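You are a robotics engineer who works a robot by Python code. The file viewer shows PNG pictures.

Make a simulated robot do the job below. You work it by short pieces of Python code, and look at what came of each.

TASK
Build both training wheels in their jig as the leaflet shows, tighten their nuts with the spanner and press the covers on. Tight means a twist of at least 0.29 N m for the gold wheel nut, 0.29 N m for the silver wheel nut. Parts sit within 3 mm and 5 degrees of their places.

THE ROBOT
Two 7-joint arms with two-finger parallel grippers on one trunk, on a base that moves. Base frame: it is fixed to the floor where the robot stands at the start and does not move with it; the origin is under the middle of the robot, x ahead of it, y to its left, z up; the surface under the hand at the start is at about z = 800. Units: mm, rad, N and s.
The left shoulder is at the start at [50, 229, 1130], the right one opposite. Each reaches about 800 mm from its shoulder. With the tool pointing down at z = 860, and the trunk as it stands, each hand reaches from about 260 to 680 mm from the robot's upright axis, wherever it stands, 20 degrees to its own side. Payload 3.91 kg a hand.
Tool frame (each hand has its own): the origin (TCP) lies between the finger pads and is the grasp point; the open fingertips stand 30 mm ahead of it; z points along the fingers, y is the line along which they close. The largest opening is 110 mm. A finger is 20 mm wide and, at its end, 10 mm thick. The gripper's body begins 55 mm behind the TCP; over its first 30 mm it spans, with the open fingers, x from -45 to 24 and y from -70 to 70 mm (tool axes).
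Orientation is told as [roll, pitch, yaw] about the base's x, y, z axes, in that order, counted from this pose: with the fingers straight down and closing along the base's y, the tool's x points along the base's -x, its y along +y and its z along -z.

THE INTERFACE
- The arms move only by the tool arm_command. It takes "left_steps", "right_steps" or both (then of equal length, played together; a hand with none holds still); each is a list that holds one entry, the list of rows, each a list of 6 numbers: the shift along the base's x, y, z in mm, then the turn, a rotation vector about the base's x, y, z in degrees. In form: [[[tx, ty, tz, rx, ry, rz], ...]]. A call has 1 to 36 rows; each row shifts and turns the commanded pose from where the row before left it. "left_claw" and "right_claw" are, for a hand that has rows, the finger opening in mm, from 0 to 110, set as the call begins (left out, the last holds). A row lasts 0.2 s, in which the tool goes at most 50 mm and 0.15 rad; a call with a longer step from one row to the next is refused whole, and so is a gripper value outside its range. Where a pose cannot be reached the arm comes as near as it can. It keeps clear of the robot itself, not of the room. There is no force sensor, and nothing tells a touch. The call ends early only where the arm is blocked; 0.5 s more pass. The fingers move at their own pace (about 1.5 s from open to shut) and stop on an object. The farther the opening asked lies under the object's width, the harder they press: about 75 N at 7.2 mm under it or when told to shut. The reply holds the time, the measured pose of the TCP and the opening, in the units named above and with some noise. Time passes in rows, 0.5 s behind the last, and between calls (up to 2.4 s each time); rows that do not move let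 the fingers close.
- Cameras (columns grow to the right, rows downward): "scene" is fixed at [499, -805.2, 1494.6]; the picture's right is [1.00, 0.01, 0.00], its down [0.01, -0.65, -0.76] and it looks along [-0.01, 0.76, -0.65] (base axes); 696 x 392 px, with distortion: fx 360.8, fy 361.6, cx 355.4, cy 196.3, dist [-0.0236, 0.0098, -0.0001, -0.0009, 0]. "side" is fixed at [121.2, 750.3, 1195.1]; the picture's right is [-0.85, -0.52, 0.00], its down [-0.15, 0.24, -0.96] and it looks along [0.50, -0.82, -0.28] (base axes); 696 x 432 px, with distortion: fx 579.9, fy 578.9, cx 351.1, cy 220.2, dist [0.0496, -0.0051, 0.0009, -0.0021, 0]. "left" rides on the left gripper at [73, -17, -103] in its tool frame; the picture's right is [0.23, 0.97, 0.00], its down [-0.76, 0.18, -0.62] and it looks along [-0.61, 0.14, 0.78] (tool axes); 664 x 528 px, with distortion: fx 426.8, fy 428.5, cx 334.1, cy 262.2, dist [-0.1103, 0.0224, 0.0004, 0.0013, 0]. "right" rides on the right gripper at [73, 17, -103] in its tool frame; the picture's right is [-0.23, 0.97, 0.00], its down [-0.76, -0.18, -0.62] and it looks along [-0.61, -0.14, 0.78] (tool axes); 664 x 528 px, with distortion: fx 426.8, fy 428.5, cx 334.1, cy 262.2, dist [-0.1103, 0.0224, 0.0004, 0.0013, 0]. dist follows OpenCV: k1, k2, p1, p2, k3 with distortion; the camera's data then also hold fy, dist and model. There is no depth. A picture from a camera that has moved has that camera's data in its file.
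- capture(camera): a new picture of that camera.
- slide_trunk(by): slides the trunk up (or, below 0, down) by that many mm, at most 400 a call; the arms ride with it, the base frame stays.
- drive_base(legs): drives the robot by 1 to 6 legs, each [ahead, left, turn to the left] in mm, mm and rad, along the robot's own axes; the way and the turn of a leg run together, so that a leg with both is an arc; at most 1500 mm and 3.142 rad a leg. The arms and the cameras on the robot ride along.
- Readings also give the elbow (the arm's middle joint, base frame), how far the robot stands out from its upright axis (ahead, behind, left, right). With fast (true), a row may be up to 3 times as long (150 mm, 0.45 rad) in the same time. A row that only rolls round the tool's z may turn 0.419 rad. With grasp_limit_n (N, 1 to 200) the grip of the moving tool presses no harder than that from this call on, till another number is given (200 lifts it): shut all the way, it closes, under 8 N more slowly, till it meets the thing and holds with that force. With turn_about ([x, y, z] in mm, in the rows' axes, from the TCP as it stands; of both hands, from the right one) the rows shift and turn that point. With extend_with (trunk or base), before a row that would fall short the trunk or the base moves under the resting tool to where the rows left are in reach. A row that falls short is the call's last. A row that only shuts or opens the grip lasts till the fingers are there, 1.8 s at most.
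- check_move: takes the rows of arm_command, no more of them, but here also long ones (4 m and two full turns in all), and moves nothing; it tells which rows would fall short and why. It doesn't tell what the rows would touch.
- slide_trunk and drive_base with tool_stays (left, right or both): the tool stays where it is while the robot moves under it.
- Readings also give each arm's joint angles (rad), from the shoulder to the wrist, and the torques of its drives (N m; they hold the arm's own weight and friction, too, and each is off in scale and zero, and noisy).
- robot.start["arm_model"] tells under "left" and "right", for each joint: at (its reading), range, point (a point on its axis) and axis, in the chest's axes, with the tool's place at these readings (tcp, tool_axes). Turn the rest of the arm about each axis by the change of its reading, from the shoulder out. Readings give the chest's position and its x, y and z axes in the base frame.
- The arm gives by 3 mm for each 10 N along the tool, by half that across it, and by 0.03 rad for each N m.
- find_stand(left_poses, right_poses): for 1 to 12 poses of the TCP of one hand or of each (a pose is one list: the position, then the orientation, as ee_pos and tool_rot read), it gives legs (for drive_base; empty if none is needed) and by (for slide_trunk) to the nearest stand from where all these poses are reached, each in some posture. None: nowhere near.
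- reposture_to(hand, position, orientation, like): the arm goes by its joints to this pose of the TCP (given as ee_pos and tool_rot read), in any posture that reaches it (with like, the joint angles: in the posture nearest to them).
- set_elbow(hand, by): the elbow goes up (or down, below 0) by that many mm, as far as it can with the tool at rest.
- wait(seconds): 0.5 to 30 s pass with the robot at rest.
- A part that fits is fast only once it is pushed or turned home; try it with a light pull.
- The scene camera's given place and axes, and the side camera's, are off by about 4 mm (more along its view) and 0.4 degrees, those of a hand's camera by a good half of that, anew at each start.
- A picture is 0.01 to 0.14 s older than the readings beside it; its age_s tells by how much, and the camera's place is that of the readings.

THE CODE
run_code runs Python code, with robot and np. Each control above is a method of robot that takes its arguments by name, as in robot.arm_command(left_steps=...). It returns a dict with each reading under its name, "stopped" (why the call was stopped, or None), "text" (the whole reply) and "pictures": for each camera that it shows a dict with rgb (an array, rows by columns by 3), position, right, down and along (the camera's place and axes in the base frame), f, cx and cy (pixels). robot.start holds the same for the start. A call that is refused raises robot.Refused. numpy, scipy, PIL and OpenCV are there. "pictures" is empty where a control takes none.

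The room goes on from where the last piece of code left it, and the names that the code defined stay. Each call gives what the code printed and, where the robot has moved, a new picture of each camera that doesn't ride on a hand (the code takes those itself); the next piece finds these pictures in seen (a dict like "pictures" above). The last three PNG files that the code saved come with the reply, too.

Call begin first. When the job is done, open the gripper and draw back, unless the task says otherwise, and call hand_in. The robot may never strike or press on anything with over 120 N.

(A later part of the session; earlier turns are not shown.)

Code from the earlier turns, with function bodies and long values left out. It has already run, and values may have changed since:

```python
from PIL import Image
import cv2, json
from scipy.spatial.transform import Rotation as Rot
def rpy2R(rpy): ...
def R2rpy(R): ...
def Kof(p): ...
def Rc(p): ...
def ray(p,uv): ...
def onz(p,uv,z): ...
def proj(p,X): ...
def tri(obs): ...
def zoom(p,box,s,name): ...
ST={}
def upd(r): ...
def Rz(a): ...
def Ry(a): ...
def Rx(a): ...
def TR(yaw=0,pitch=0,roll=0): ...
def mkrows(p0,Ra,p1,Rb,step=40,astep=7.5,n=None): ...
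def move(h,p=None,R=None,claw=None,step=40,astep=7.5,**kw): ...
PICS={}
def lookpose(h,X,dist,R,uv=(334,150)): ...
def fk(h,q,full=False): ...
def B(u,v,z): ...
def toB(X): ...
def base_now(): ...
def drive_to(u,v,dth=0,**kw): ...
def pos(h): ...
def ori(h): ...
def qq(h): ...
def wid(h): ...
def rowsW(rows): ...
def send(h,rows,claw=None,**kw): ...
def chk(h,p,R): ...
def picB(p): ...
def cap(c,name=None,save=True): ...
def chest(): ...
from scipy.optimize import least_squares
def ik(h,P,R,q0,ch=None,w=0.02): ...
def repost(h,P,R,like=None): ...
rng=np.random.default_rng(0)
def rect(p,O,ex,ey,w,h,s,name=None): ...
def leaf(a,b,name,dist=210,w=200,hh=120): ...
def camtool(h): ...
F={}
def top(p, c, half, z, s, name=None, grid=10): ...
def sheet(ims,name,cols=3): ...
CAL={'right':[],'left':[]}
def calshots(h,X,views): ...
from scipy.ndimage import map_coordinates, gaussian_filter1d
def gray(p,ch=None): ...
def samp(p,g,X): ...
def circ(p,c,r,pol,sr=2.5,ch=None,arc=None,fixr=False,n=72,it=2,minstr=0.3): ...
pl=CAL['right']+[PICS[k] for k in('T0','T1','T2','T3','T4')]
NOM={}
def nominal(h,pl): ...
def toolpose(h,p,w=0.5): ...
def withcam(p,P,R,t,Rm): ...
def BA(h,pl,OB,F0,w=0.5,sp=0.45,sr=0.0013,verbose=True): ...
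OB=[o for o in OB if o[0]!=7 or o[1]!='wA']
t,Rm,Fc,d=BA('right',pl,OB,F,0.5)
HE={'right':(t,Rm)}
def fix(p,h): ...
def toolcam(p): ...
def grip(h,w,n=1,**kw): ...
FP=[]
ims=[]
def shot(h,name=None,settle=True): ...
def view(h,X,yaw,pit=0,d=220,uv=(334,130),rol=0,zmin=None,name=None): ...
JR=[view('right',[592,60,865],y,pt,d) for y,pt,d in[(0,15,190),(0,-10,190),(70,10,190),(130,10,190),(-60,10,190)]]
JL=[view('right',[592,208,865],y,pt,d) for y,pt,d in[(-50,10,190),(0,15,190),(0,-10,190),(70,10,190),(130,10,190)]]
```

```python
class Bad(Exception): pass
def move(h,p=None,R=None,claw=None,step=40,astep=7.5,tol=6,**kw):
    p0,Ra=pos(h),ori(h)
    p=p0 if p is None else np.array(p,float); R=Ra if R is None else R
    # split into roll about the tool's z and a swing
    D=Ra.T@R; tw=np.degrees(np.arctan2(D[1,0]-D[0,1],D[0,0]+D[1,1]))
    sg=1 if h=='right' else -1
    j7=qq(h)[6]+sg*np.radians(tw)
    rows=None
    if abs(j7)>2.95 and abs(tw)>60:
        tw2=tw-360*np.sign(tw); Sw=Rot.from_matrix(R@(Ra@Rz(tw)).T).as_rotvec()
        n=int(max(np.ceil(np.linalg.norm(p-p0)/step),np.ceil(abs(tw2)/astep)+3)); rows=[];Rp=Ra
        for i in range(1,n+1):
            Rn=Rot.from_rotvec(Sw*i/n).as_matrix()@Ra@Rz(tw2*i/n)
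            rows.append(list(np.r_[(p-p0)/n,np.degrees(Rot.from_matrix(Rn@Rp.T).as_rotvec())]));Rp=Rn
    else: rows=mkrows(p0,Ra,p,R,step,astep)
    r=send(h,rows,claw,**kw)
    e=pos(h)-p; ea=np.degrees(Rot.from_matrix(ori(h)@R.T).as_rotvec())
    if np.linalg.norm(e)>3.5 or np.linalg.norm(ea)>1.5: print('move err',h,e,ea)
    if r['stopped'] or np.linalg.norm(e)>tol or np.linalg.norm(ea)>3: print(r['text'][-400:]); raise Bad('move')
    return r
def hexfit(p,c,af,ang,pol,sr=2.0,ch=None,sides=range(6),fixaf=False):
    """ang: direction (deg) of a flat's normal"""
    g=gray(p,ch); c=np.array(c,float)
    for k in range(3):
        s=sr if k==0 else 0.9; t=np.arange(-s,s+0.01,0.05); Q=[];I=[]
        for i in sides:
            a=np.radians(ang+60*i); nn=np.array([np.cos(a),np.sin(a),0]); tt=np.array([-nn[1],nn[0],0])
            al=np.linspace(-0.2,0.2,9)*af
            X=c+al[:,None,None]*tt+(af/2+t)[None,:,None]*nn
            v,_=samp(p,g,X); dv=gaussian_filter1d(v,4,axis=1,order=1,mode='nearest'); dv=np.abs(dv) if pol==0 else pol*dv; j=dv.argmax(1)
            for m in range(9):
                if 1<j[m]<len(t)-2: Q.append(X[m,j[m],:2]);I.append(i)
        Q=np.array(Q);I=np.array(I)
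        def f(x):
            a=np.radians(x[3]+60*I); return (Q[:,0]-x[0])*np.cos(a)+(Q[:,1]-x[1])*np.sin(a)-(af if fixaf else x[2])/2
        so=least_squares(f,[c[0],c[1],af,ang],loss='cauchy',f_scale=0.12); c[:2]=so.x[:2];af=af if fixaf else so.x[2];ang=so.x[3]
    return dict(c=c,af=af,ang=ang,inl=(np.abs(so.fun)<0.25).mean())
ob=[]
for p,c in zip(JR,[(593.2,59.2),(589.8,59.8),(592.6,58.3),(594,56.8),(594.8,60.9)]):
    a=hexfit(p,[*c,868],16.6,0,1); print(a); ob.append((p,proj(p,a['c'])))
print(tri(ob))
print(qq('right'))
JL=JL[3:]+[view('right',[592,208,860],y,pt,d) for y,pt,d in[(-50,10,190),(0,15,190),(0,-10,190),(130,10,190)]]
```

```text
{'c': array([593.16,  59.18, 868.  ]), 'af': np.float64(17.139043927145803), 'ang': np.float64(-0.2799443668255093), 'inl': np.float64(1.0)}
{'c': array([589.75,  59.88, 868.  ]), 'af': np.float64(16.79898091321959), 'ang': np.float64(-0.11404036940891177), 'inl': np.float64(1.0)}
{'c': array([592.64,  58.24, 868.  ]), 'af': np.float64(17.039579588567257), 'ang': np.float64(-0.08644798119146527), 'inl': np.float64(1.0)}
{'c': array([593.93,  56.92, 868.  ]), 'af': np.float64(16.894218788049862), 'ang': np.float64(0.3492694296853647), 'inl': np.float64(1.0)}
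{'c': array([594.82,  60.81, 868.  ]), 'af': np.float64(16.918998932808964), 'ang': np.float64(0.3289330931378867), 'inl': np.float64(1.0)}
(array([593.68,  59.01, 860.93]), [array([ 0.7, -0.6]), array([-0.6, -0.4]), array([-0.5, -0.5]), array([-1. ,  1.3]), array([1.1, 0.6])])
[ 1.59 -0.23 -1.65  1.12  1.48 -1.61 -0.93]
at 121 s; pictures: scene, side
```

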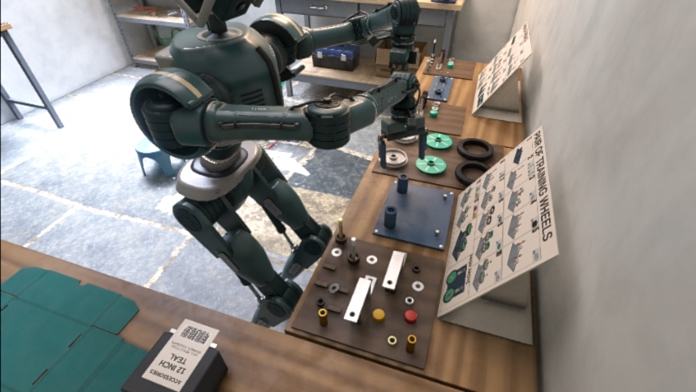

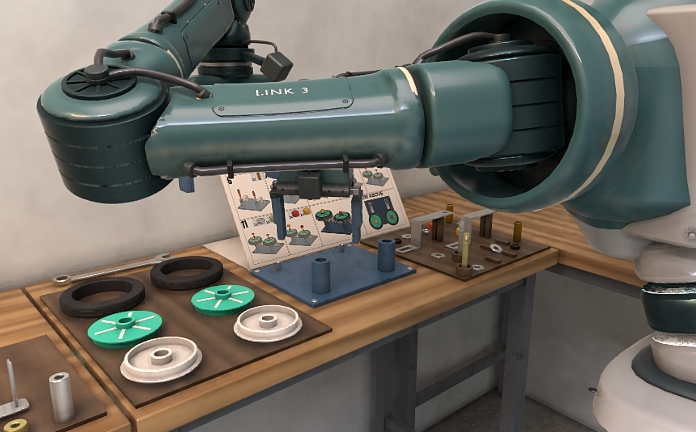

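```python
ob=[]
for p in JL:
    a=hexfit(p,[593.7,209,861],17.6,0,1); print(a); ob.append((p,proj(p,a['c'])))
X,res=tri(ob); print(X,res)
POST={'R':np.array([593.7,59.0,861]),'L':X}
move('right',[560,0,1000],TR(40))
BG=[view('right',[489,-32,812],y,pt,260,zmin=945) for y,pt in[(0,20),(0,5),(80,8),(-70,8)]]
BS=[view('right',[541,-84,812],y,pt,260,zmin=945) for y,pt in[(-70,8),(0,20),(0,5),(80,8)]]
sheet([top(p,[489,-32],22,812,7.5) for p in BG]+[top(p,[541,-84],22,812,7.5) for p in BS],'a.png',4)
```

```text
{'c': array([593.12, 208.92, 861.  ]), 'af': np.float64(17.630241452703988), 'ang': np.float64(0.19079682449114527), 'inl': np.float64(1.0)}
{'c': array([593.81, 208.94, 861.  ]), 'af': np.float64(17.292432099934338), 'ang': np.float64(0.11256757319653209), 'inl': np.float64(1.0)}
{'c': array([593.02, 210.27, 861.  ]), 'af': np.float64(17.64492563918667), 'ang': np.float64(0.6788288601019593), 'inl': np.float64(1.0)}
{'c': array([593.99, 209.26, 861.  ]), 'af': np.float64(17.65503742526452), 'ang': np.float64(0.23696223257902518), 'inl': np.float64(1.0)}
{'c': array([593.13, 209.62, 861.  ]), 'af': np.float64(17.512025802230347), 'ang': np.float64(0.04930905891370277), 'inl': np.float64(1.0)}
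{'c': array([593.85, 209.29, 861.  ]), 'af': np.float64(17.50658657764419), 'ang': np.float64(0.3371713316547141), 'inl': np.float64(1.0)}
[593.68 209.45 859.47] [array([-0.3,  0.9]), array([-0.1,  0.5]), array([0.6, 1.7]), array([ 0.4, -1.3]), array([-0.3, -0.7]), array([ 0.3, -0.3])]
at 145 s; pictures: scene, side, a.png
```

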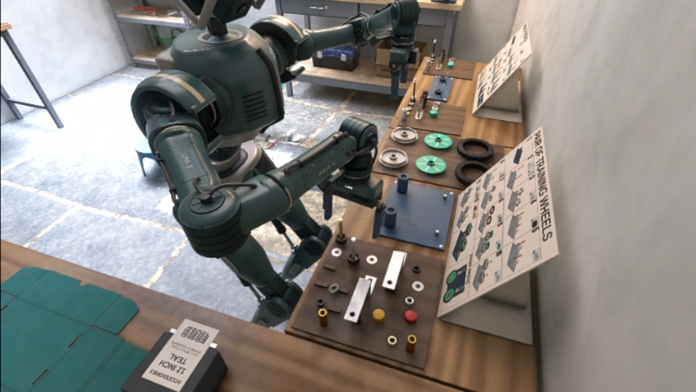

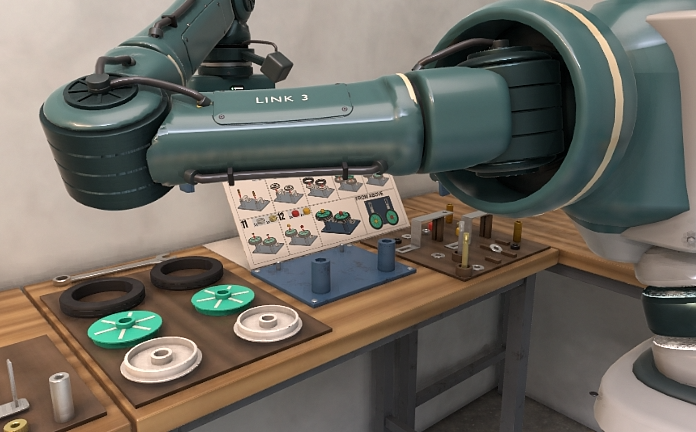

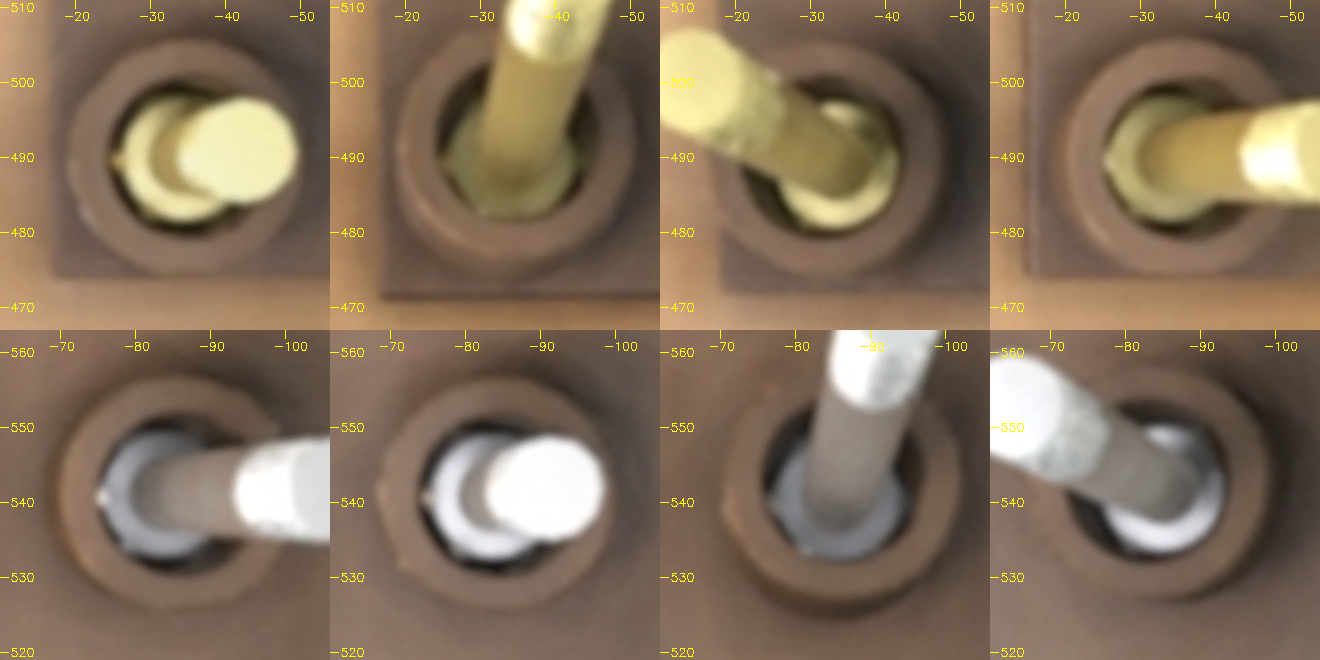

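```python
POST={'R':np.array([593.7,59.0,860]),'L':np.array([593.7,209.3,860])}
def tipfit(pl,guess,r=5):
    ob=[]
    for p,g in zip(pl,guess):
        uv=proj(p,[*g,812]); ob.append((p,uv))
    return tri(ob)
print(tipfit([BG[0],BG[2]],[(491,-42.2),(500,-13.5)]),tipfit([BS[1],BS[3]],[(541.8,-91.3),(553,-64.5)]))
move('right',[560,0,1000],TR(0),claw=40)
move('right',[593.7,59,910],TR(0))
def gauge(post='R'):
    p=shot('right',settle=False); a=hexfit(p,POST[post],17.5,0,1)
    return p,p['Rt'].T@(a['c']-p['P']),a
for d in([0,0,0],[0,0,0],[1,0,0],[1,0,0],[-0.5,0,0],[0,0.5,0],[0,0.5,0],[0,-1,0],[0.2,0,0],[0.2,0,0],[0,0,5],[0,0,-5],[0,0,0],[-1.9,0,0]):
    send('right',[d+[0,0,0],[0]*6]); p,x,a=gauge(); print(d,x,'af %.2f ang %.2f'%(a['af'],a['ang']),p['P'],R2rpy(p['Rt'])*1000)
```

```text
(array([489.22, -33.93, 884.05]), [array([ 0.3, -1.8]), array([-1.8,  0.1])]) (array([541.41, -84.13, 881.11]), [array([-0.2,  1.7]), array([ 1.7, -0.1])])
[0, 0, 0] [ 1.19 -0.12 49.99] af 17.68 ang 0.36 [596.52  59.14 909.98] [6.72 4.97 1.42]
[0, 0, 0] [ 1.14 -0.07 50.09] af 17.66 ang 0.24 [596.51  59.03 910.08] [6.77 4.99 1.46]
[1, 0, 0] [ 2.21 -0.19 49.88] af 17.65 ang -0.18 [596.21  59.61 909.87] [5.84 5.55 0.6 ]
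[1, 0, 0] [ 2.21 -0.31 49.95] af 17.64 ang -0.08 [596.2   59.76 909.94] [5.88 4.92 0.75]
[-0.5, 0, 0] [ 2.17 -0.36 49.95] af 17.66 ang 0.16 [596.2   59.76 909.94] [5.89 4.94 0.83]
[0, 0.5, 0] [ 2.13 -0.35 49.95] af 17.66 ang 0.37 [596.2   59.76 909.94] [5.88 4.97 0.83]
[0, 0.5, 0] [ 1.92 -1.23 49.76] af 17.62 ang 0.09 [596.23  60.15 909.76] [6.22 4.19 1.13]
[0, -1, 0] [ 2.16 -0.38 49.99] af 17.66 ang 0.03 [596.17  59.14 909.97] [6.48 5.18 0.39]
[0.2, 0, 0] [ 1.8   0.39 49.99] af 17.67 ang 0.28 [595.85  58.51 909.98] [6.45 5.17 0.24]
[0.2, 0, 0] [ 1.81  0.28 49.97] af 17.66 ang -0.24 [595.82  58.51 909.96] [6.44 5.72 0.26]
[0, 0, 5] [ 1.71  0.14 55.  ] af 17.66 ang 0.32 [596.08  58.81 914.99] [5.8  4.86 0.45]
[0, 0, -5] [ 1.71  0.37 49.85] af 17.68 ang -0.25 [596.37  58.15 909.83] [4.91 5.28 0.98]
[0, 0, 0] [ 1.66  0.2  50.1 ] af 17.68 ang 0.27 [596.32  58.35 910.09] [4.97 5.13 1.11]
[-1.9, 0, 0] [-0.33  0.66 50.59] af 17.69 ang 0.11 [593.96  58.51 910.58] [6.01 5.07 0.32]
at 156 s; pictures: scene, side
```

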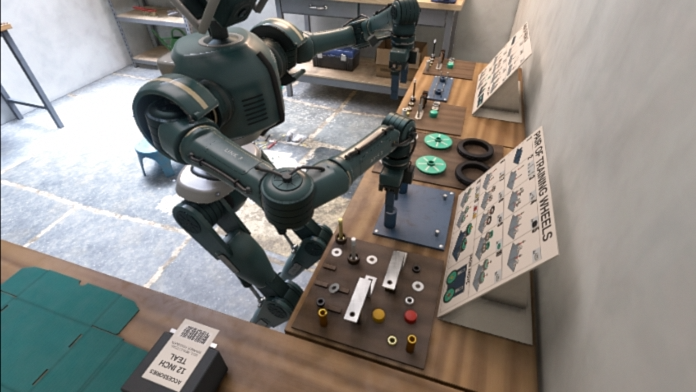

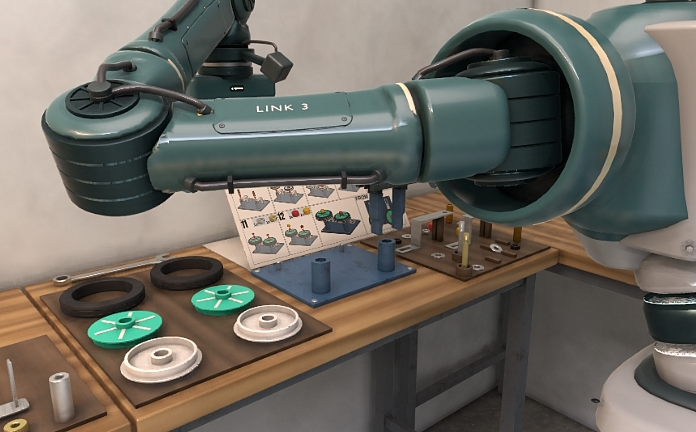

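```python
move('right',[593,59,980]); move('right',[500,-200,980],TR(0))
move('left',[560,300,1000],TR(0))
CAL['left']=[]
X=[593.7,160,860]
calshots('left',X,[(60,10,0,260,(334,150)),(20,20,0,240,(334,180)),(0,0,0,260,(334,130)),(0,-15,0,260,(334,130)),(0,10,20,260,(334,130)),(0,10,-20,260,(334,130)),(-45,10,0,250,(334,150)),(-90,15,0,260,(334,150)),(-90,-20,0,280,(334,130)),(-90,-40,0,300,(334,130)),(-130,10,0,260,(334,150)),(-160,10,0,260,(334,150))])
print(qq('left'))
nominal('left',CAL['left'])
OBL=[]
for i,p in enumerate(CAL['left']):
    for k in'RL':
        uv=proj(p,POST[k])
        if not(20<uv[0]<644 and 20<uv[1]<280): continue
        try: a=hexfit(p,POST[k],17.5,0,1,sr=4)
        except Exception as e: continue
        print(i,k,a)
        if a['inl']>0.8: OBL.append((i,k,proj(p,a['c'])))
sheet([cv2.resize(p['rgb'][:330],None,fx=0.5,fy=0.5) for p in CAL['left']],'a.png',4)
```

```text
[ 1.73  0.41 -1.6   1.7   1.54 -1.6  -1.5 ]
[  72.62  -16.72 -103.22] [0.74 1.09 0.89] [[ 0.23  0.97  0.  ]
 [-0.76  0.18 -0.62]
 [-0.61  0.14  0.78]]
0 L {'c': array([596.32, 213.13, 860.  ]), 'af': np.float64(17.47219254744368), 'ang': np.float64(0.6392166250117848), 'inl': np.float64(0.8518518518518519)}
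1 R {'c': array([597.48,  60.71, 860.  ]), 'af': np.float64(17.685908435821027), 'ang': np.float64(0.35302355403071306), 'inl': np.float64(1.0)}
1 L {'c': array([597.29, 211.01, 860.  ]), 'af': np.float64(17.6216635013152), 'ang': np.float64(-0.4452081320257089), 'inl': np.float64(0.9629629629629629)}
2 R {'c': array([595.74,  61.56, 860.  ]), 'af': np.float64(17.190428706032254), 'ang': np.float64(-4.9683992286594485), 'inl': np.float64(0.5531914893617021)}
2 L {'c': array([598.29, 210.73, 860.  ]), 'af': np.float64(17.282114141655846), 'ang': np.float64(0.05825390948431433), 'inl': np.float64(1.0)}
3 R {'c': array([597.78,  60.11, 860.  ]), 'af': np.float64(17.511983193461298), 'ang': np.float64(-0.7720845532747599), 'inl': np.float64(1.0)}
3 L {'c': array([597.22, 210.95, 860.  ]), 'af': np.float64(17.39008194463143), 'ang': np.float64(-0.02810106841484436), 'inl': np.float64(0.8703703703703703)}
4 R {'c': array([597.1 ,  61.06, 860.  ]), 'af': np.float64(17.58135457569349), 'ang': np.float64(0.06877200361019634), 'inl': np.float64(0.9074074074074074)}
4 L {'c': array([596.35, 211.27, 860.  ]), 'af': np.float64(17.28895702143042), 'ang': np.float64(0.3104940157627868), 'inl': np.float64(1.0)}
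5 R {'c': array([597.07,  59.56, 860.  ]), 'af': np.float64(17.568730688758823), 'ang': np.float64(-0.0168508564340682), 'inl': np.float64(1.0)}
5 L {'c': array([596.26, 210.48, 860.  ]), 'af': np.float64(17.687519511740657), 'ang': np.float64(0.47799574257146804), 'inl': np.float64(1.0)}
6 R {'c': array([597.01,  57.28, 860.  ]), 'af': np.float64(17.689186964714086), 'ang': np.float64(-0.19920954008371183), 'inl': np.float64(1.0)}
6 L {'c': array([596.42, 208.37, 860.  ]), 'af': np.float64(17.577963679778517), 'ang': np.float64(0.4025913774032606), 'inl': np.float64(1.0)}
7 L {'c': array([593.49, 207.22, 860.  ]), 'af': np.float64(17.674736363231652), 'ang': np.float64(0.10056744003874728), 'inl': np.float64(1.0)}
8 R {'c': array([594.9,  54.3, 860. ]), 'af': np.float64(17.732979043429587), 'ang': np.float64(-1.6316061443924592), 'inl': np.float64(0.64)}
8 L {'c': array([592.73, 207.32, 860.  ]), 'af': np.float64(22.143712235776384), 'ang': np.float64(-4.0385788147112684), 'inl': np.float64(0.43137254901960786)}
9 R {'c': array([592.86,  58.04, 860.  ]), 'af': np.float64(22.1692626171444), 'ang': np.float64(-8.229375438137454), 'inl': np.float64(0.36363636363636365)}
9 L {'c': array([593.16, 206.72, 860.  ]), 'af': np.float64(18.618399018162904), 'ang': np.float64(-4.906648371707793), 'inl': np.float64(0.34615384615384615)}
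10 L {'c': array([592.71, 208.5 , 860.  ]), 'af': np.float64(17.672904031577083), 'ang': np.float64(-0.1269082000093688), 'inl': np.float64(1.0)}
11 R {'c': array([591.74,  59.07, 860.  ]), 'af': np.float64(17.44860372594126), 'ang': np.float64(0.8286908653101003), 'inl': np.float64(0.8888888888888888)}
11 L {'c': array([591.23, 209.05, 860.  ]), 'af': np.float64(17.700236504265508), 'ang': np.float64(0.027958353864245493), 'inl': np.float64(0.9444444444444444)}
at 184 s; pictures: scene, side, a.png
```

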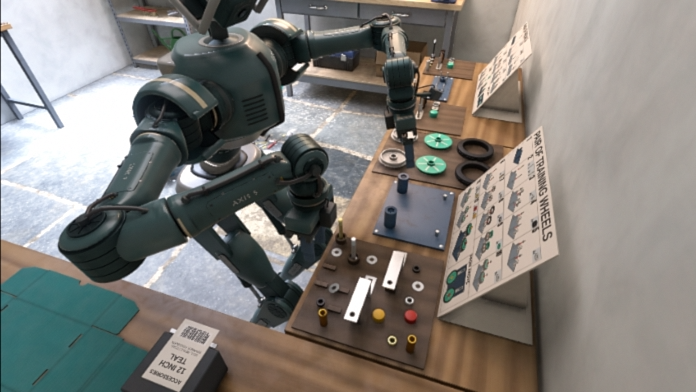

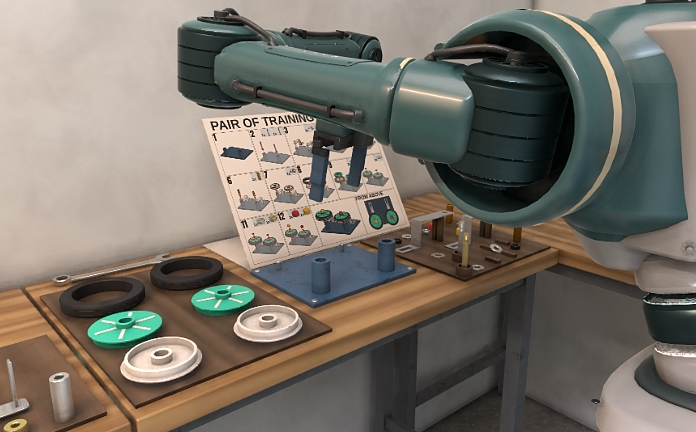

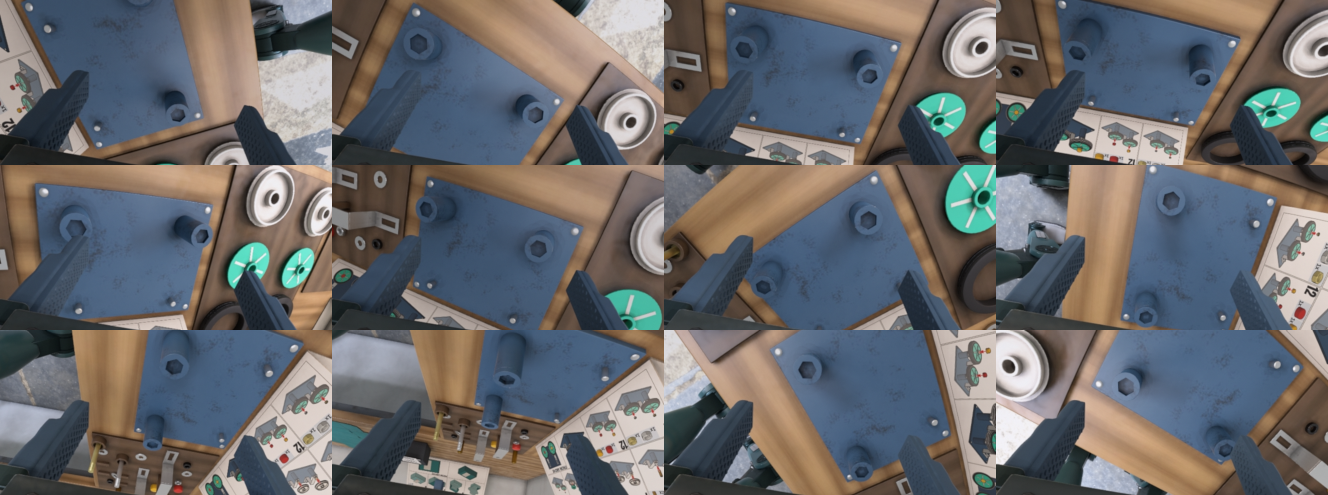

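```python
for h in('left','right'):
    s=1 if h=='right' else -1
    NOM[h]=(np.array([72.85,16.8*s,-102.8]),NOM[h][1])
ALLP=[(p,'right') for p in pl]; ALLO=list(OB)
for k,L in(('R',JR),('L',JL)):
    for p in L:
        a=hexfit(p,POST[k],17.5,0,1); ALLO.append((len(ALLP),k,proj(p,a['c']))); ALLP.append((p['raw'],'right'))
n0=len(ALLP); ALLP+=[(p,'left') for p in CAL['left']]; ALLO+=[(i+n0,k,uv) for i,k,uv in OBL]
from scipy.sparse import lil_matrix
def BA2(PL,OB,F0,sp=0.45,sr=0.001):
    ks=sorted({k for _,k,_ in OB}); n=len(PL); tp=[toolpose(h,p) for p,h in PL]; nk=len(ks)
    def un(x):
        he={h:(NOM[h][0]+x[6*i:6*i+3],Rot.from_rotvec(x[6*i+3:6*i+6]/1000).as_matrix()@NOM[h][1]) for i,h in enumerate(('right','left'))}
        return he,x[12:12+3*nk].reshape(-1,3),x[12+3*nk:].reshape(n,6)
    def f(x):
        he,X,d=un(x); dR=Rot.from_rotvec(d[:,3:]/1000).as_matrix()
        cs=[withcam(PL[i][0],tp[i][0]+d[i,:3],dR[i]@tp[i][1],*he[PL[i][1]]) for i in range(n)]
        r=[(proj(cs[i],X[ks.index(k)])-uv)/0.25 for i,k,uv in OB]
        return np.r_[np.concatenate(r),(d[:,:3]/sp).ravel(),(d[:,3:]/1000/sr).ravel(),x[:12]/np.array([2,2,2,4,4,4]*2)]
    x0=np.r_[np.zeros(12),np.concatenate([F0[k] for k in ks]),np.zeros(6*n)]
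    s=least_squares(f,x0,loss='soft_l1',f_scale=2.5,max_nfev=15); he,X,d=un(s.x)
    cov=np.sqrt(np.diag(np.linalg.inv(s.jac.T@s.jac)))
    print('cost',round(s.cost,1),'he',s.x[:12],'+-',cov[:12],'dstd',d.std(0)); print(dict(zip(ks,X)),cov[12:12+3*nk])
    return he,dict(zip(ks,X))
he,Fc=BA2(ALLP,ALLO,{**Fc,**POST})
HE.update(he)
```

```text
cost 43.3 he [-0.79 -0.51 -2.7  -1.24 -0.12 -0.79  2.84 -0.5  -0.19 -0.37  0.79  0.22] +- [0.58 0.42 0.8  1.64 2.   2.13 0.65 0.72 0.74 2.49 2.46 2.02] dstd [0.35 0.39 0.21 0.16 0.17 0.15]
{'L': array([593.54, 209.8 , 860.42]), 'R': array([593.91,  59.34, 860.86]), 'wA': array([493.35, -75.36, 807.61]), 'wB': array([582.51, -70.08, 807.61]), 'wD': array([ 703.41, -110.91,  808.75])} [0.16 0.18 0.58 0.21 0.22 0.59 0.22 0.2  0.51 0.16 0.15 0.53 1.03 0.48 1.82]
at 184 s; pictures: none, as the robot has not moved
```

```python
POST={'R':np.array([593.8,59.3,860.5]),'L':np.array([593.6,209.6,860.5])}
move('left',[560,380,1000],TR(-90,-20))
move('right',[593.7,59,980],TR(0)); move('right',[593.7,59,920],TR(0))
def gauge(post='R'):
    p=shot('right',settle=False); a=hexfit(p,POST[post],17.5,0,1)
    return p,p['Rt'].T@(a['c']-p['P']),a
for d in([0,0,10],[0,0,10],[0,0,10],[20,0,0],[20,0,0],[-20,0,0],[-20,0,0],[0,20,0],[0,-20,0],[0,0,10],[0,0,10]):
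    send('right',[d+[0,0,0],[0]*6]); send('right',[list(-np.array(d))+[0,0,0],[0]*6]); p,x,a=gauge(); print(d,x,p['P'],R2rpy(p['Rt'])*1000,qq('right')*1000, ST['chest position'])
```

```text
move err right [-3.56  0.86 -0.2 ] [-0.06  0.   -0.07]
[0, 0, 10] [-3.06  0.74 59.21] [591.39  59.22 919.71] [-1.38  0.03 -0.77] [ 1429.   356. -1452.  1590.  1438. -1644.  1223.] [151.5, 59.3, 1130.1]
[0, 0, 10] [-2.49  1.67 60.51] [592.88  58.81 921.01] [-1.69 -1.15 -1.13] [ 1433.   358. -1461.  1590.  1442. -1635.  1220.] [150.9, 58.8, 1131.5]
[0, 0, 10] [-1.81  1.31 58.75] [592.4   58.1  919.25] [-1.82  0.4  -0.98] [ 1429.   356. -1459.  1587.  1438. -1637.  1220.] [151.1, 58.8, 1131.5]
[20, 0, 0] [-0.7   0.88 58.9 ] [593.16  58.57 919.4 ] [-1.67 -3.59 -0.29] [ 1426.   354. -1452.  1585.  1431. -1641.  1218.] [150.9, 58.9, 1131.5]
[20, 0, 0] [-1.37  2.48 58.72] [592.55  56.35 919.22] [-2.09 -1.42 -0.04] [ 1438.   361. -1468.  1590.  1445. -1630.  1220.] [151.0, 59.4, 1130.9]
[-20, 0, 0] [-1.03  2.34 59.43] [593.53  57.74 919.94] [-1.37  0.68  0.24] [ 1433.   360. -1459.  1585.  1442. -1635.  1215.] [150.8, 59.3, 1130.9]
[-20, 0, 0] [-1.24  2.33 58.07] [592.52  57.43 918.58] [-1.62 -0.32 -0.14] [ 1426.   358. -1454.  1587.  1436. -1641.  1215.] [150.6, 59.3, 1130.9]
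[0, 20, 0] [-0.66  2.08 58.9 ] [594.3   58.02 919.41] [-2.45 -2.38 -0.42] [ 1449.   360. -1471.  1585.  1456. -1628.  1216.] [150.3, 60.7, 1128.8]
[0, -20, 0] [-0.03  1.27 57.83] [594.76  58.42 918.33] [-1.37 -0.59 -1.6 ] [ 1442.   354. -1466.  1580.  1449. -1634.  1216.] [150.4, 60.6, 1128.8]
[0, 0, 10] [-0.39  1.38 58.48] [594.95  58.06 918.99] [-2.47 -0.41 -1.54] [ 1440.   354. -1463.  1580.  1447. -1637.  1216.] [150.3, 60.4, 1128.8]
[0, 0, 10] [ 0.22  2.2  56.92] [594.6   57.93 917.43] [-3.32  0.05 -1.18] [ 1435.   356. -1459.  1580.  1443. -1639.  1213.] [150.4, 60.3, 1128.8]
at 205 s; pictures: scene, side
```

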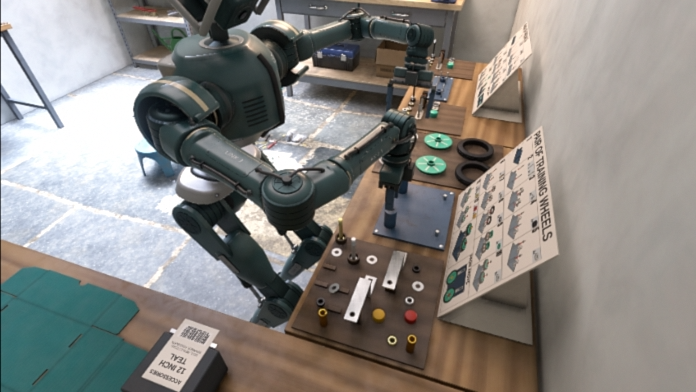

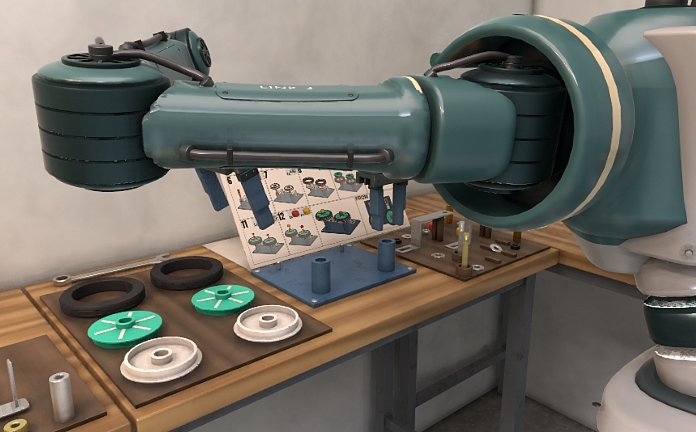

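```python
LOG=[]
def g2():
    p=shot('right',settle=False); a=hexfit(p,POST['R'],17.6,0,1,sr=2.5)
    uv=proj(p,a['c']); tc=toolcam(p); x=onz(tc,uv,58.0)
    # image-only gauge and the same predicted from each noisy pose source
    o=[]
    for w in(0.0,1.0):
        P,R=toolpose('right',p['raw'],min(max(w,1e-6),1-1e-6)); q=withcam(p,P,R,*HE['right']); o.append(onz(tc,proj(q,POST['R']),58.0)[:2])
    return x[:2],o[0],o[1],p['tcp'],p['P']
prev=g2()
for i in range(24):
    d=np.round(rng.normal(0,0.8,3),1) if i%3 else np.array([0.3,0.3,0])
    d=d-np.round(0.3*(prev[4]-[593.8,59.3,918.5]),1)*(i%3>0)
    send('right',[list(d)+[0,0,0],[0]*6]); cur=g2()
    ex=np.array([d[0]-0.45*d[2],-d[1]+0.105*d[2]])
    LOG.append((ex,cur[0]-prev[0],prev[1]-prev[0],prev[2]-prev[0],cur[1]-cur[0]))
    print(d,'exp',ex,'act',cur[0]-prev[0],'tcpnoise',prev[1]-prev[0],'camnoise',prev[2]-prev[0],'dread',cur[3]-prev[3]); prev=cur
L=np.array(LOG)
for k in(0,1):
    A=np.c_[L[:,0,k],L[:,2,k],L[:,3,k],L[:,4,k],np.ones(len(L))]; c=np.linalg.lstsq(A,L[:,1,k],rcond=None)[0]; print(c,np.std(A@c-L[:,1,k]),np.std(L[:,0,k]-L[:,1,k]),np.std(np.cumsum(L[:,0,k]-L[:,1,k])))
```

```text
[0.3 0.3 0. ] exp [ 0.3 -0.3] act [-0.15 -1.08] tcpnoise [ 1.01 -0.79] camnoise [ 0.16 -0.44] dread [-1.39  0.08  0.  ]
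[-0.1  0.2  1.5] exp [-0.78 -0.04] act [ 1.88 -0.15] tcpnoise [-0.24  0.09] camnoise [0.86 0.35] dread [1.62 0.52 2.8 ]
[-1.4 -0.3 -0.9] exp [-0.99  0.21] act [-2.81 -0.59] tcpnoise [ 0.71 -0.01] camnoise [ 0.65 -0.03] dread [-3.46  1.62 -1.5 ]
[0.3 0.3 0. ] exp [ 0.3 -0.3] act [0.06 0.16] tcpnoise [-0.58 -1.18] camnoise [-0.21 -0.31] dread [ 0.19 -0.26 -0.1 ]
[ 1.  -0.6 -0.5] exp [1.23 0.55] act [1.39 0.69] tcpnoise [-0.38 -1.1 ] camnoise [-0.18 -0.33] dread [ 2.4  -2.91 -0.7 ]
[-1.6  1.   0.6] exp [-1.87 -0.94] act [-1.81 -0.9 ] tcpnoise [0.32 1.05] camnoise [ 1.55 -0.62] dread [-1.81  2.36  2.1 ]
[0.3 0.3 0. ] exp [ 0.3 -0.3] act [ 0.27 -0.04] tcpnoise [ 1.25 -0.21] camnoise [1.45 0.45] dread [-0.89 -0.5   0.  ]
[ 0.2  0.1 -1.5] exp [ 0.88 -0.26] act [ 0.13 -0.35] tcpnoise [0.1  0.32] camnoise [ 0.15 -0.28] dread [ 1.15  1.   -2.6 ]
[-0.1  1.   0.2] exp [-0.19 -0.98] act [-0.38 -1.04] tcpnoise [-0.05 -0.58] camnoise [ 0.42 -0.1 ] dread [0.11 0.98 0.6 ]
[0.3 0.3 0. ] exp [ 0.3 -0.3] act [-0.    0.01] tcpnoise [ 0.71 -0.46] camnoise [0.44 0.95] dread [ 0.   0.  -0.1]
[ 2.  -0.9  0.7] exp [1.69 0.97] act [2.73 0.39] tcpnoise [ 0.67 -0.48] camnoise [0.43 0.93] dread [ 2.08 -0.59  1.  ]
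[-0.6  0.2 -0.2] exp [-0.51 -0.22] act [-0.03  0.01] tcpnoise [ 0.46 -0.17] camnoise [0.2  0.16] dread [-0.1  -0.03  0.1 ]
[0.3 0.3 0. ] exp [ 0.3 -0.3] act [-0.04  0.03] tcpnoise [ 0.44 -0.14] camnoise [0.17 0.2 ] dread [ 0.   0.  -0.1]
[-0.8 -1.   2.3] exp [-1.83  1.24] act [-0.03  0.45] tcpnoise [ 0.43 -0.19] camnoise [0.21 0.18] dread [-1.24 -0.71  2.  ]
[-0.1 -1.8 -1.3] exp [0.49 1.66] act [-1.15  2.41] tcpnoise [0.21 0.28] camnoise [ 0.4  -0.11] dread [-0.38 -2.43 -2.6 ]
[0.3 0.3 0. ] exp [ 0.3 -0.3] act [ 0.89 -0.01] tcpnoise [-0.27  0.04] camnoise [0.49 0.69] dread [1.53 0.8  0.3 ]
[0.  0.2 1.1] exp [-0.5  -0.08] act [ 0.34 -0.87] tcpnoise [ 0.51 -0.73] camnoise [1.03 0.45] dread [-1.07  0.71  2.  ]
[ 0.8  0.3 -1. ] exp [ 1.25 -0.41] act [0.   0.74] tcpnoise [-0.03 -0.38] camnoise [-0.42  1.  ] dread [ 1.83 -0.15 -0.3 ]
[0.3 0.3 0. ] exp [ 0.3 -0.3] act [ 0.96 -0.2 ] tcpnoise [ 1.65 -1.  ] camnoise [-0.13 -0.12] dread [-0.52 -1.01 -1.1 ]
[-1.3 -0.2 -1.4] exp [-0.67  0.05] act [-1.54 -0.66] tcpnoise [-0.29  0.1 ] camnoise [ 0.52 -0.56] dread [-1.7   0.72  0.5 ]
[ 1.   1.6 -1.2] exp [ 1.54 -1.73] act [ 0.27 -2.04] tcpnoise [-0.22  0.1 ] camnoise [-0.37  0.26] dread [ 2.62  2.31 -2.1 ]
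[0.3 0.3 0. ] exp [ 0.3 -0.3] act [-0.   -0.07] tcpnoise [ 1.21 -0.39] camnoise [-0.03 -0.18] dread [0. 0. 0.]
[-1.4 -1.8 -0.5] exp [-1.17  1.75] act [-1.37  1.72] tcpnoise [ 1.21 -0.32] camnoise [-0.   -0.13] dread [-1.82 -1.21 -1.2 ]
[-2.6 -0.9  1.8] exp [-3.41  1.09] act [-2.42  1.  ] tcpnoise [ 0.22 -0.94] camnoise [-0.36 -0.49] dread [-2.58 -1.77  2.6 ]
[ 0.73 -0.01  0.28  0.24 -0.22] 0.9417534967280575 1.0244119637460278 0.9360962579403268
[ 0.97 -0.01  0.21 -0.1  -0.08] 0.4834365694308533 0.49993178434677954 0.3769923326378882
at 217 s; pictures: scene, side
```

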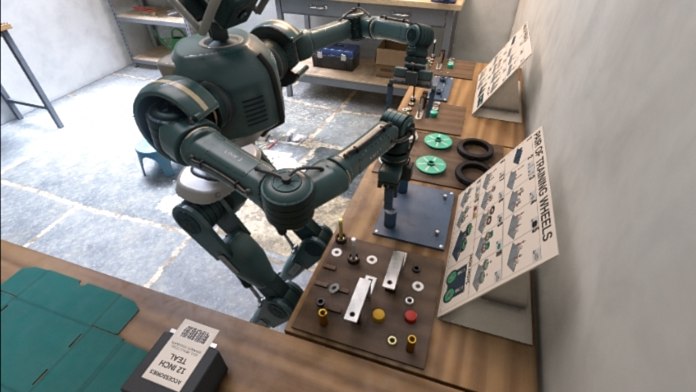

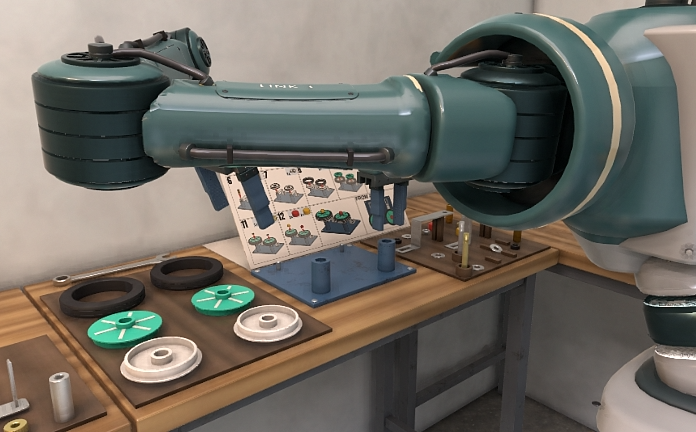

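```python
CMD={h:[pos(h),ori(h)] for h in('left','right')}
NB={h:1 for h in CMD}
_send0=send
def send(h,rows,claw=None,**kw):
    r=_send0(h,rows,claw,**kw)
    for w in rows:
        dR=Rot.from_rotvec(w[3:],degrees=True).as_matrix()
        CMD[h][0]=CMD[h][0]+np.array(w[:3]); CMD[h][1]=dR@CMD[h][1]
    if r['stopped'] or 'short' in r['text'] or np.linalg.norm(CMD[h][0]-pos(h))>12:
        print('RESYNC',CMD[h][0]-pos(h),r['text'][:300]); CMD[h]=[pos(h),ori(h)]; NB[h]=1; r['bad']=True
    return r
def blend(h,P=None,R=None):
    P=pos(h) if P is None else P; R=ori(h) if R is None else R
    NB[h]+=1; a=max(1/NB[h],0.12)
    CMD[h][0]=CMD[h][0]+a*(P-CMD[h][0])
    CMD[h][1]=Rot.from_rotvec(a*Rot.from_matrix(R@CMD[h][1].T).as_rotvec()).as_matrix()@CMD[h][1]
def move(h,p=None,R=None,claw=None,step=40,astep=7.5,tol=6,free=True,pad=1,**kw):
    p0,Ra=CMD[h]
    p=p0 if p is None else np.array(p,float); R=Ra if R is None else R
    D=Ra.T@R; tw=np.degrees(np.arctan2(D[1,0]-D[0,1],D[0,0]+D[1,1]))
    sg=1 if h=='right' else -1
    j7=qq(h)[6]+sg*np.radians(tw)
    if abs(j7)>2.95 and abs(tw)>60:
        tw2=tw-360*np.sign(tw); Sw=Rot.from_matrix(R@(Ra@Rz(tw)).T).as_rotvec()
        n=int(max(np.ceil(np.linalg.norm(p-p0)/step),np.ceil(abs(tw2)/astep)+3)); rows=[];Rp=Ra
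        for i in range(1,n+1):
            Rn=Rot.from_rotvec(Sw*i/n).as_matrix()@Ra@Rz(tw2*i/n)
            rows.append(list(np.r_[(p-p0)/n,np.degrees(Rot.from_matrix(Rn@Rp.T).as_rotvec())]));Rp=Rn
    else: rows=mkrows(p0,Ra,p,R,step,astep)
    r=send(h,rows+[[0.]*6]*pad,claw,**kw)
    e=pos(h)-p; ea=np.degrees(Rot.from_matrix(ori(h)@R.T).as_rotvec())
    if np.linalg.norm(e)>3.5 or np.linalg.norm(ea)>1.5: print('move err',h,e,ea)
    if r.get('bad') or np.linalg.norm(e)>tol or np.linalg.norm(ea)>3: raise Bad('move')
    if free: blend(h)
    return r
def rel(h,d,**kw): return move(h,CMD[h][0]+np.array(d,float),**kw)
def crop(p,X,half=60,s=5,marks=(),name=None):
    c=np.round(proj(p,X)).astype(int) if len(X)==3 else np.array(X,int)
    M=np.array([[s,0,-(c[0]-half)*s],[0,s,-(c[1]-half)*s]],float)
    im=cv2.warpAffine(p['rgb'],M,(int(2*half*s),int(2*half*s)),flags=cv2.INTER_CUBIC)
    for m in marks:
        for uv in proj(p,np.atleast_2d(m)):
            q=(uv-c+half)*s; cv2.circle(im,(int(round(q[0])),int(round(q[1]))),1,(255,0,0),-1)
    im=np.ascontiguousarray(im[::-1,::-1])   # upright
    if name: Image.fromarray(im).save(name)
    return im
def ring(c,r,n=36):
    t=np.linspace(0,2*np.pi,n,endpoint=False); return np.array(c)+r*np.c_[np.cos(t),np.sin(t),0*t]
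RO=TR(-90,-55)
move('right',[520,-30,960],TR(0),claw=30)
P=lookpose('left',POST['L']+[0,0,15],250,RO,(334,120)); print(P,chk('left',P,RO))
move('left',P+[0,0,40],RO); move('left',P,RO); print(qq('left'),toB(ST['left_elbow']))
move('right',[489.3,-34,930],TR(0))
p=shot('right'); q=shot('left')
sheet([crop(p,[489.3,-34,883],60,5,[ring([489.3,-34,883],5)]),crop(q,POST['L'],60,5,[ring(POST['L'],15.7)])],'a.png')
```

```text
[591.52 324.08 940.93] every row is in reach
[ 1.25  1.13 -1.41  1.63  2.38 -1.09 -1.39] [ 315.89  604.69 1089.5 ]
at 223 s; pictures: scene, side, a.png
```

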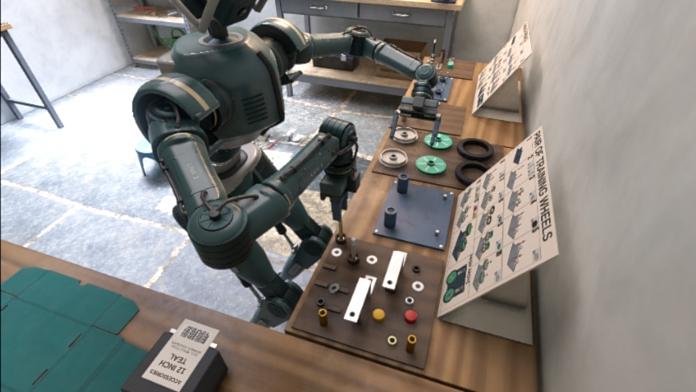

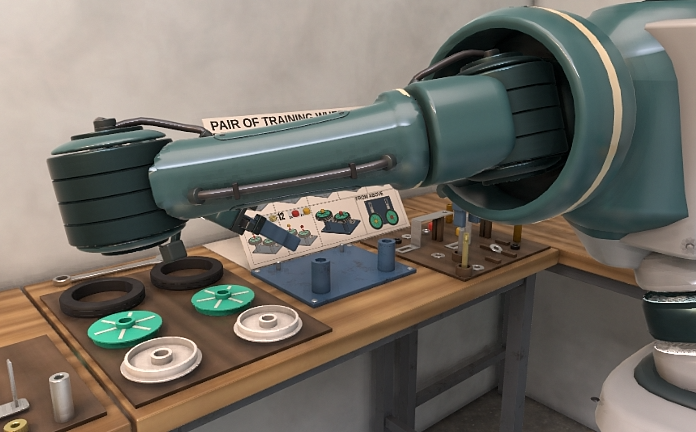

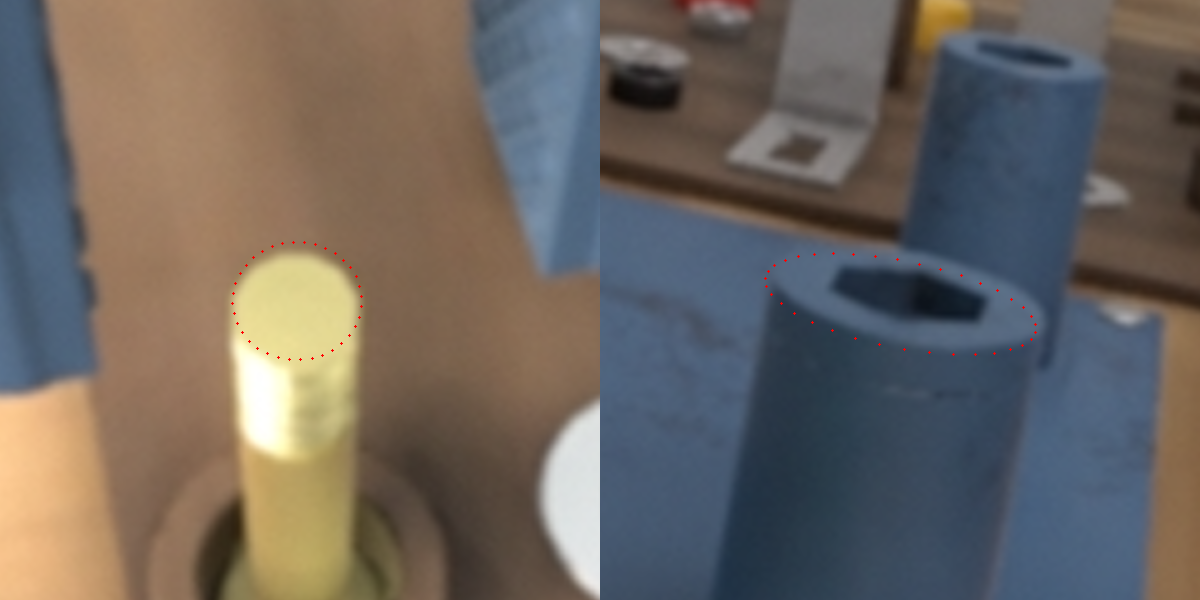

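```python
move('right',[489.3,-34,884],step=15)
grip('right',0,grasp_limit_n=20); print(wid('right'))
p0=shot('right'); print(p0['P'])
move('right',[489.3,-34,960],step=15)
p=shot('right'); print(wid('right'))
def T2W(p,x): return p['P']+p['Rt']@np.array(x,float)
sheet([crop(p0,T2W(p0,[0,0,55]),70,4.5),crop(p,T2W(p,[0,0,55]),70,4.5,[ring(T2W(p,[0,0,884-812]),8)])],'a.png')
```

```text
9.4
[489.94 -32.98 882.52]
9.4
at 229 s; pictures: scene, side, a.png
```

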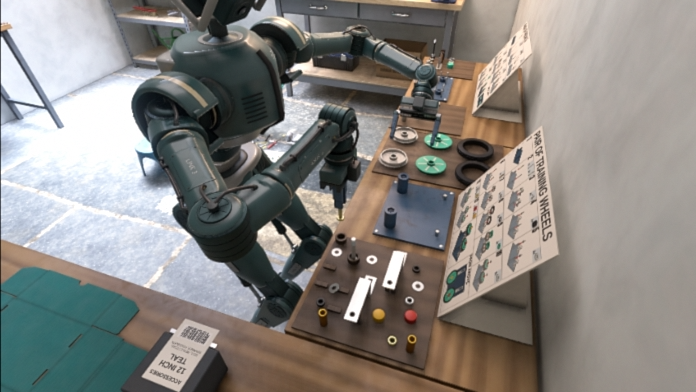

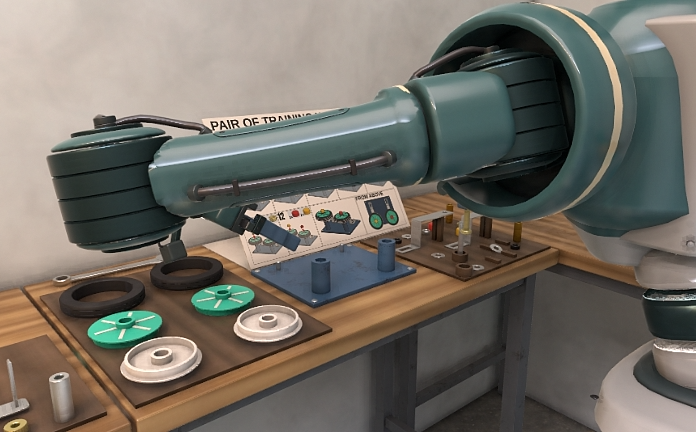

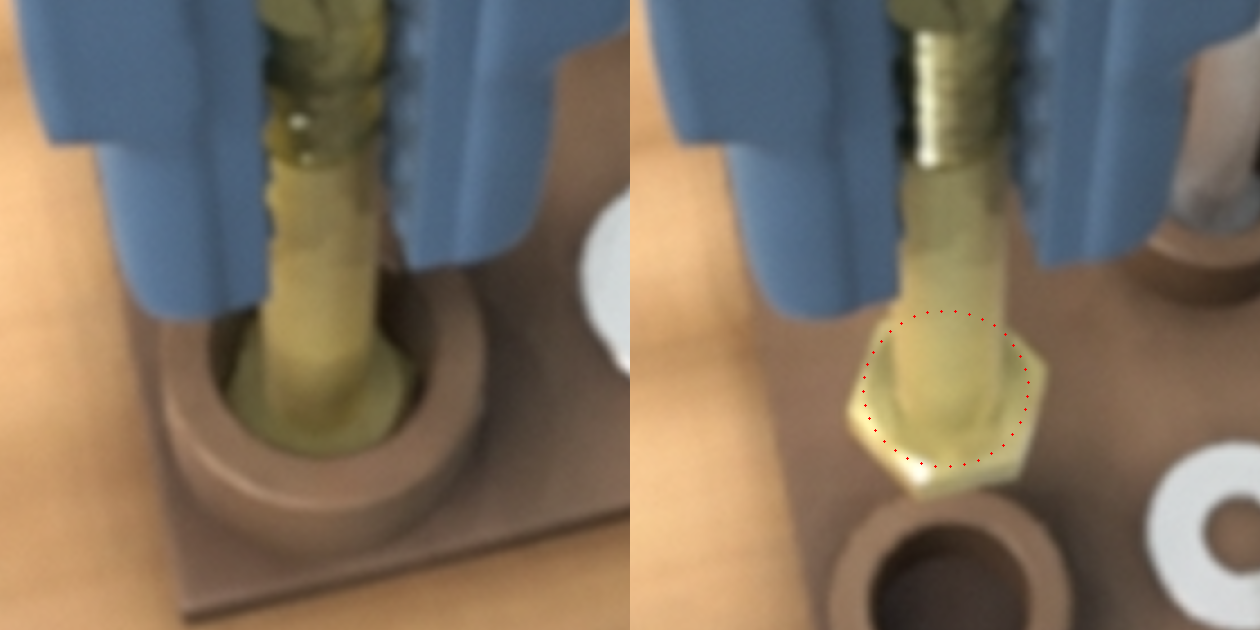

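```python
move('right',[540,60,975]); move('right',[593.6,209.6,965]); move('right',[593.6,209.6,942],step=10)
def hexpts(c,af,ang=0,n=6):
    o=[]
    for i in range(6):
        a=np.radians(ang+60*i); nn=np.array([np.cos(a),np.sin(a),0]); tt=np.array([-nn[1],nn[0],0])
        o+=[np.array(c)+nn*af/2+tt*s*af*0.2887 for s in np.linspace(-1,1,n)]
    return np.array(o)
def vert(p,X,half=20,s=15,name=None,marks=(),hz=None):
    """elevation view on the vertical plane through X facing the camera"""
    X=np.array(X,float); d=X-p['position']; d[2]=0; d/=np.linalg.norm(d); ex=np.array([d[1],-d[0],0]); ey=np.array([0,0,-1.]); hz=hz or half
    O=X-ex*half-ey*hz; im=rect(p,O,ex,ey,2*half,2*hz,s).copy()
    for k in np.arange(-half,half+.1,1):
        x=int((k+half)*s); cv2.line(im,(x,0),(x,10 if k%5==0 else 4),(255,255,0),1)
    for z in np.arange(np.ceil((X[2]-hz)/5)*5,X[2]+hz,5):
        y=int((O[2]-z)*s); cv2.line(im,(0,y),(8,y),(255,255,0),1); cv2.putText(im,str(int(z)),(10,y+4),0,0.4,(255,255,0),1)
    for y in range(0,im.shape[0],8): im[y:y+2,int(half*s)]=(255,0,0)
    cv2.putText(im,'right=(%.2f,%.2f)'%(ex[0],ex[1]),(50,im.shape[0]-6),0,0.45,(255,255,0),1)
    if name: Image.fromarray(im).save(name)
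    return im
p=shot('right'); q=shot('left'); print(p['P'])
sheet([top(p,POST['L'],20,860.5,15),vert(q,POST['L']+[0,0,5])],'a.png')
```

```text
[594.53 209.39 941.92]
at 233 s; pictures: scene, side, a.png
```

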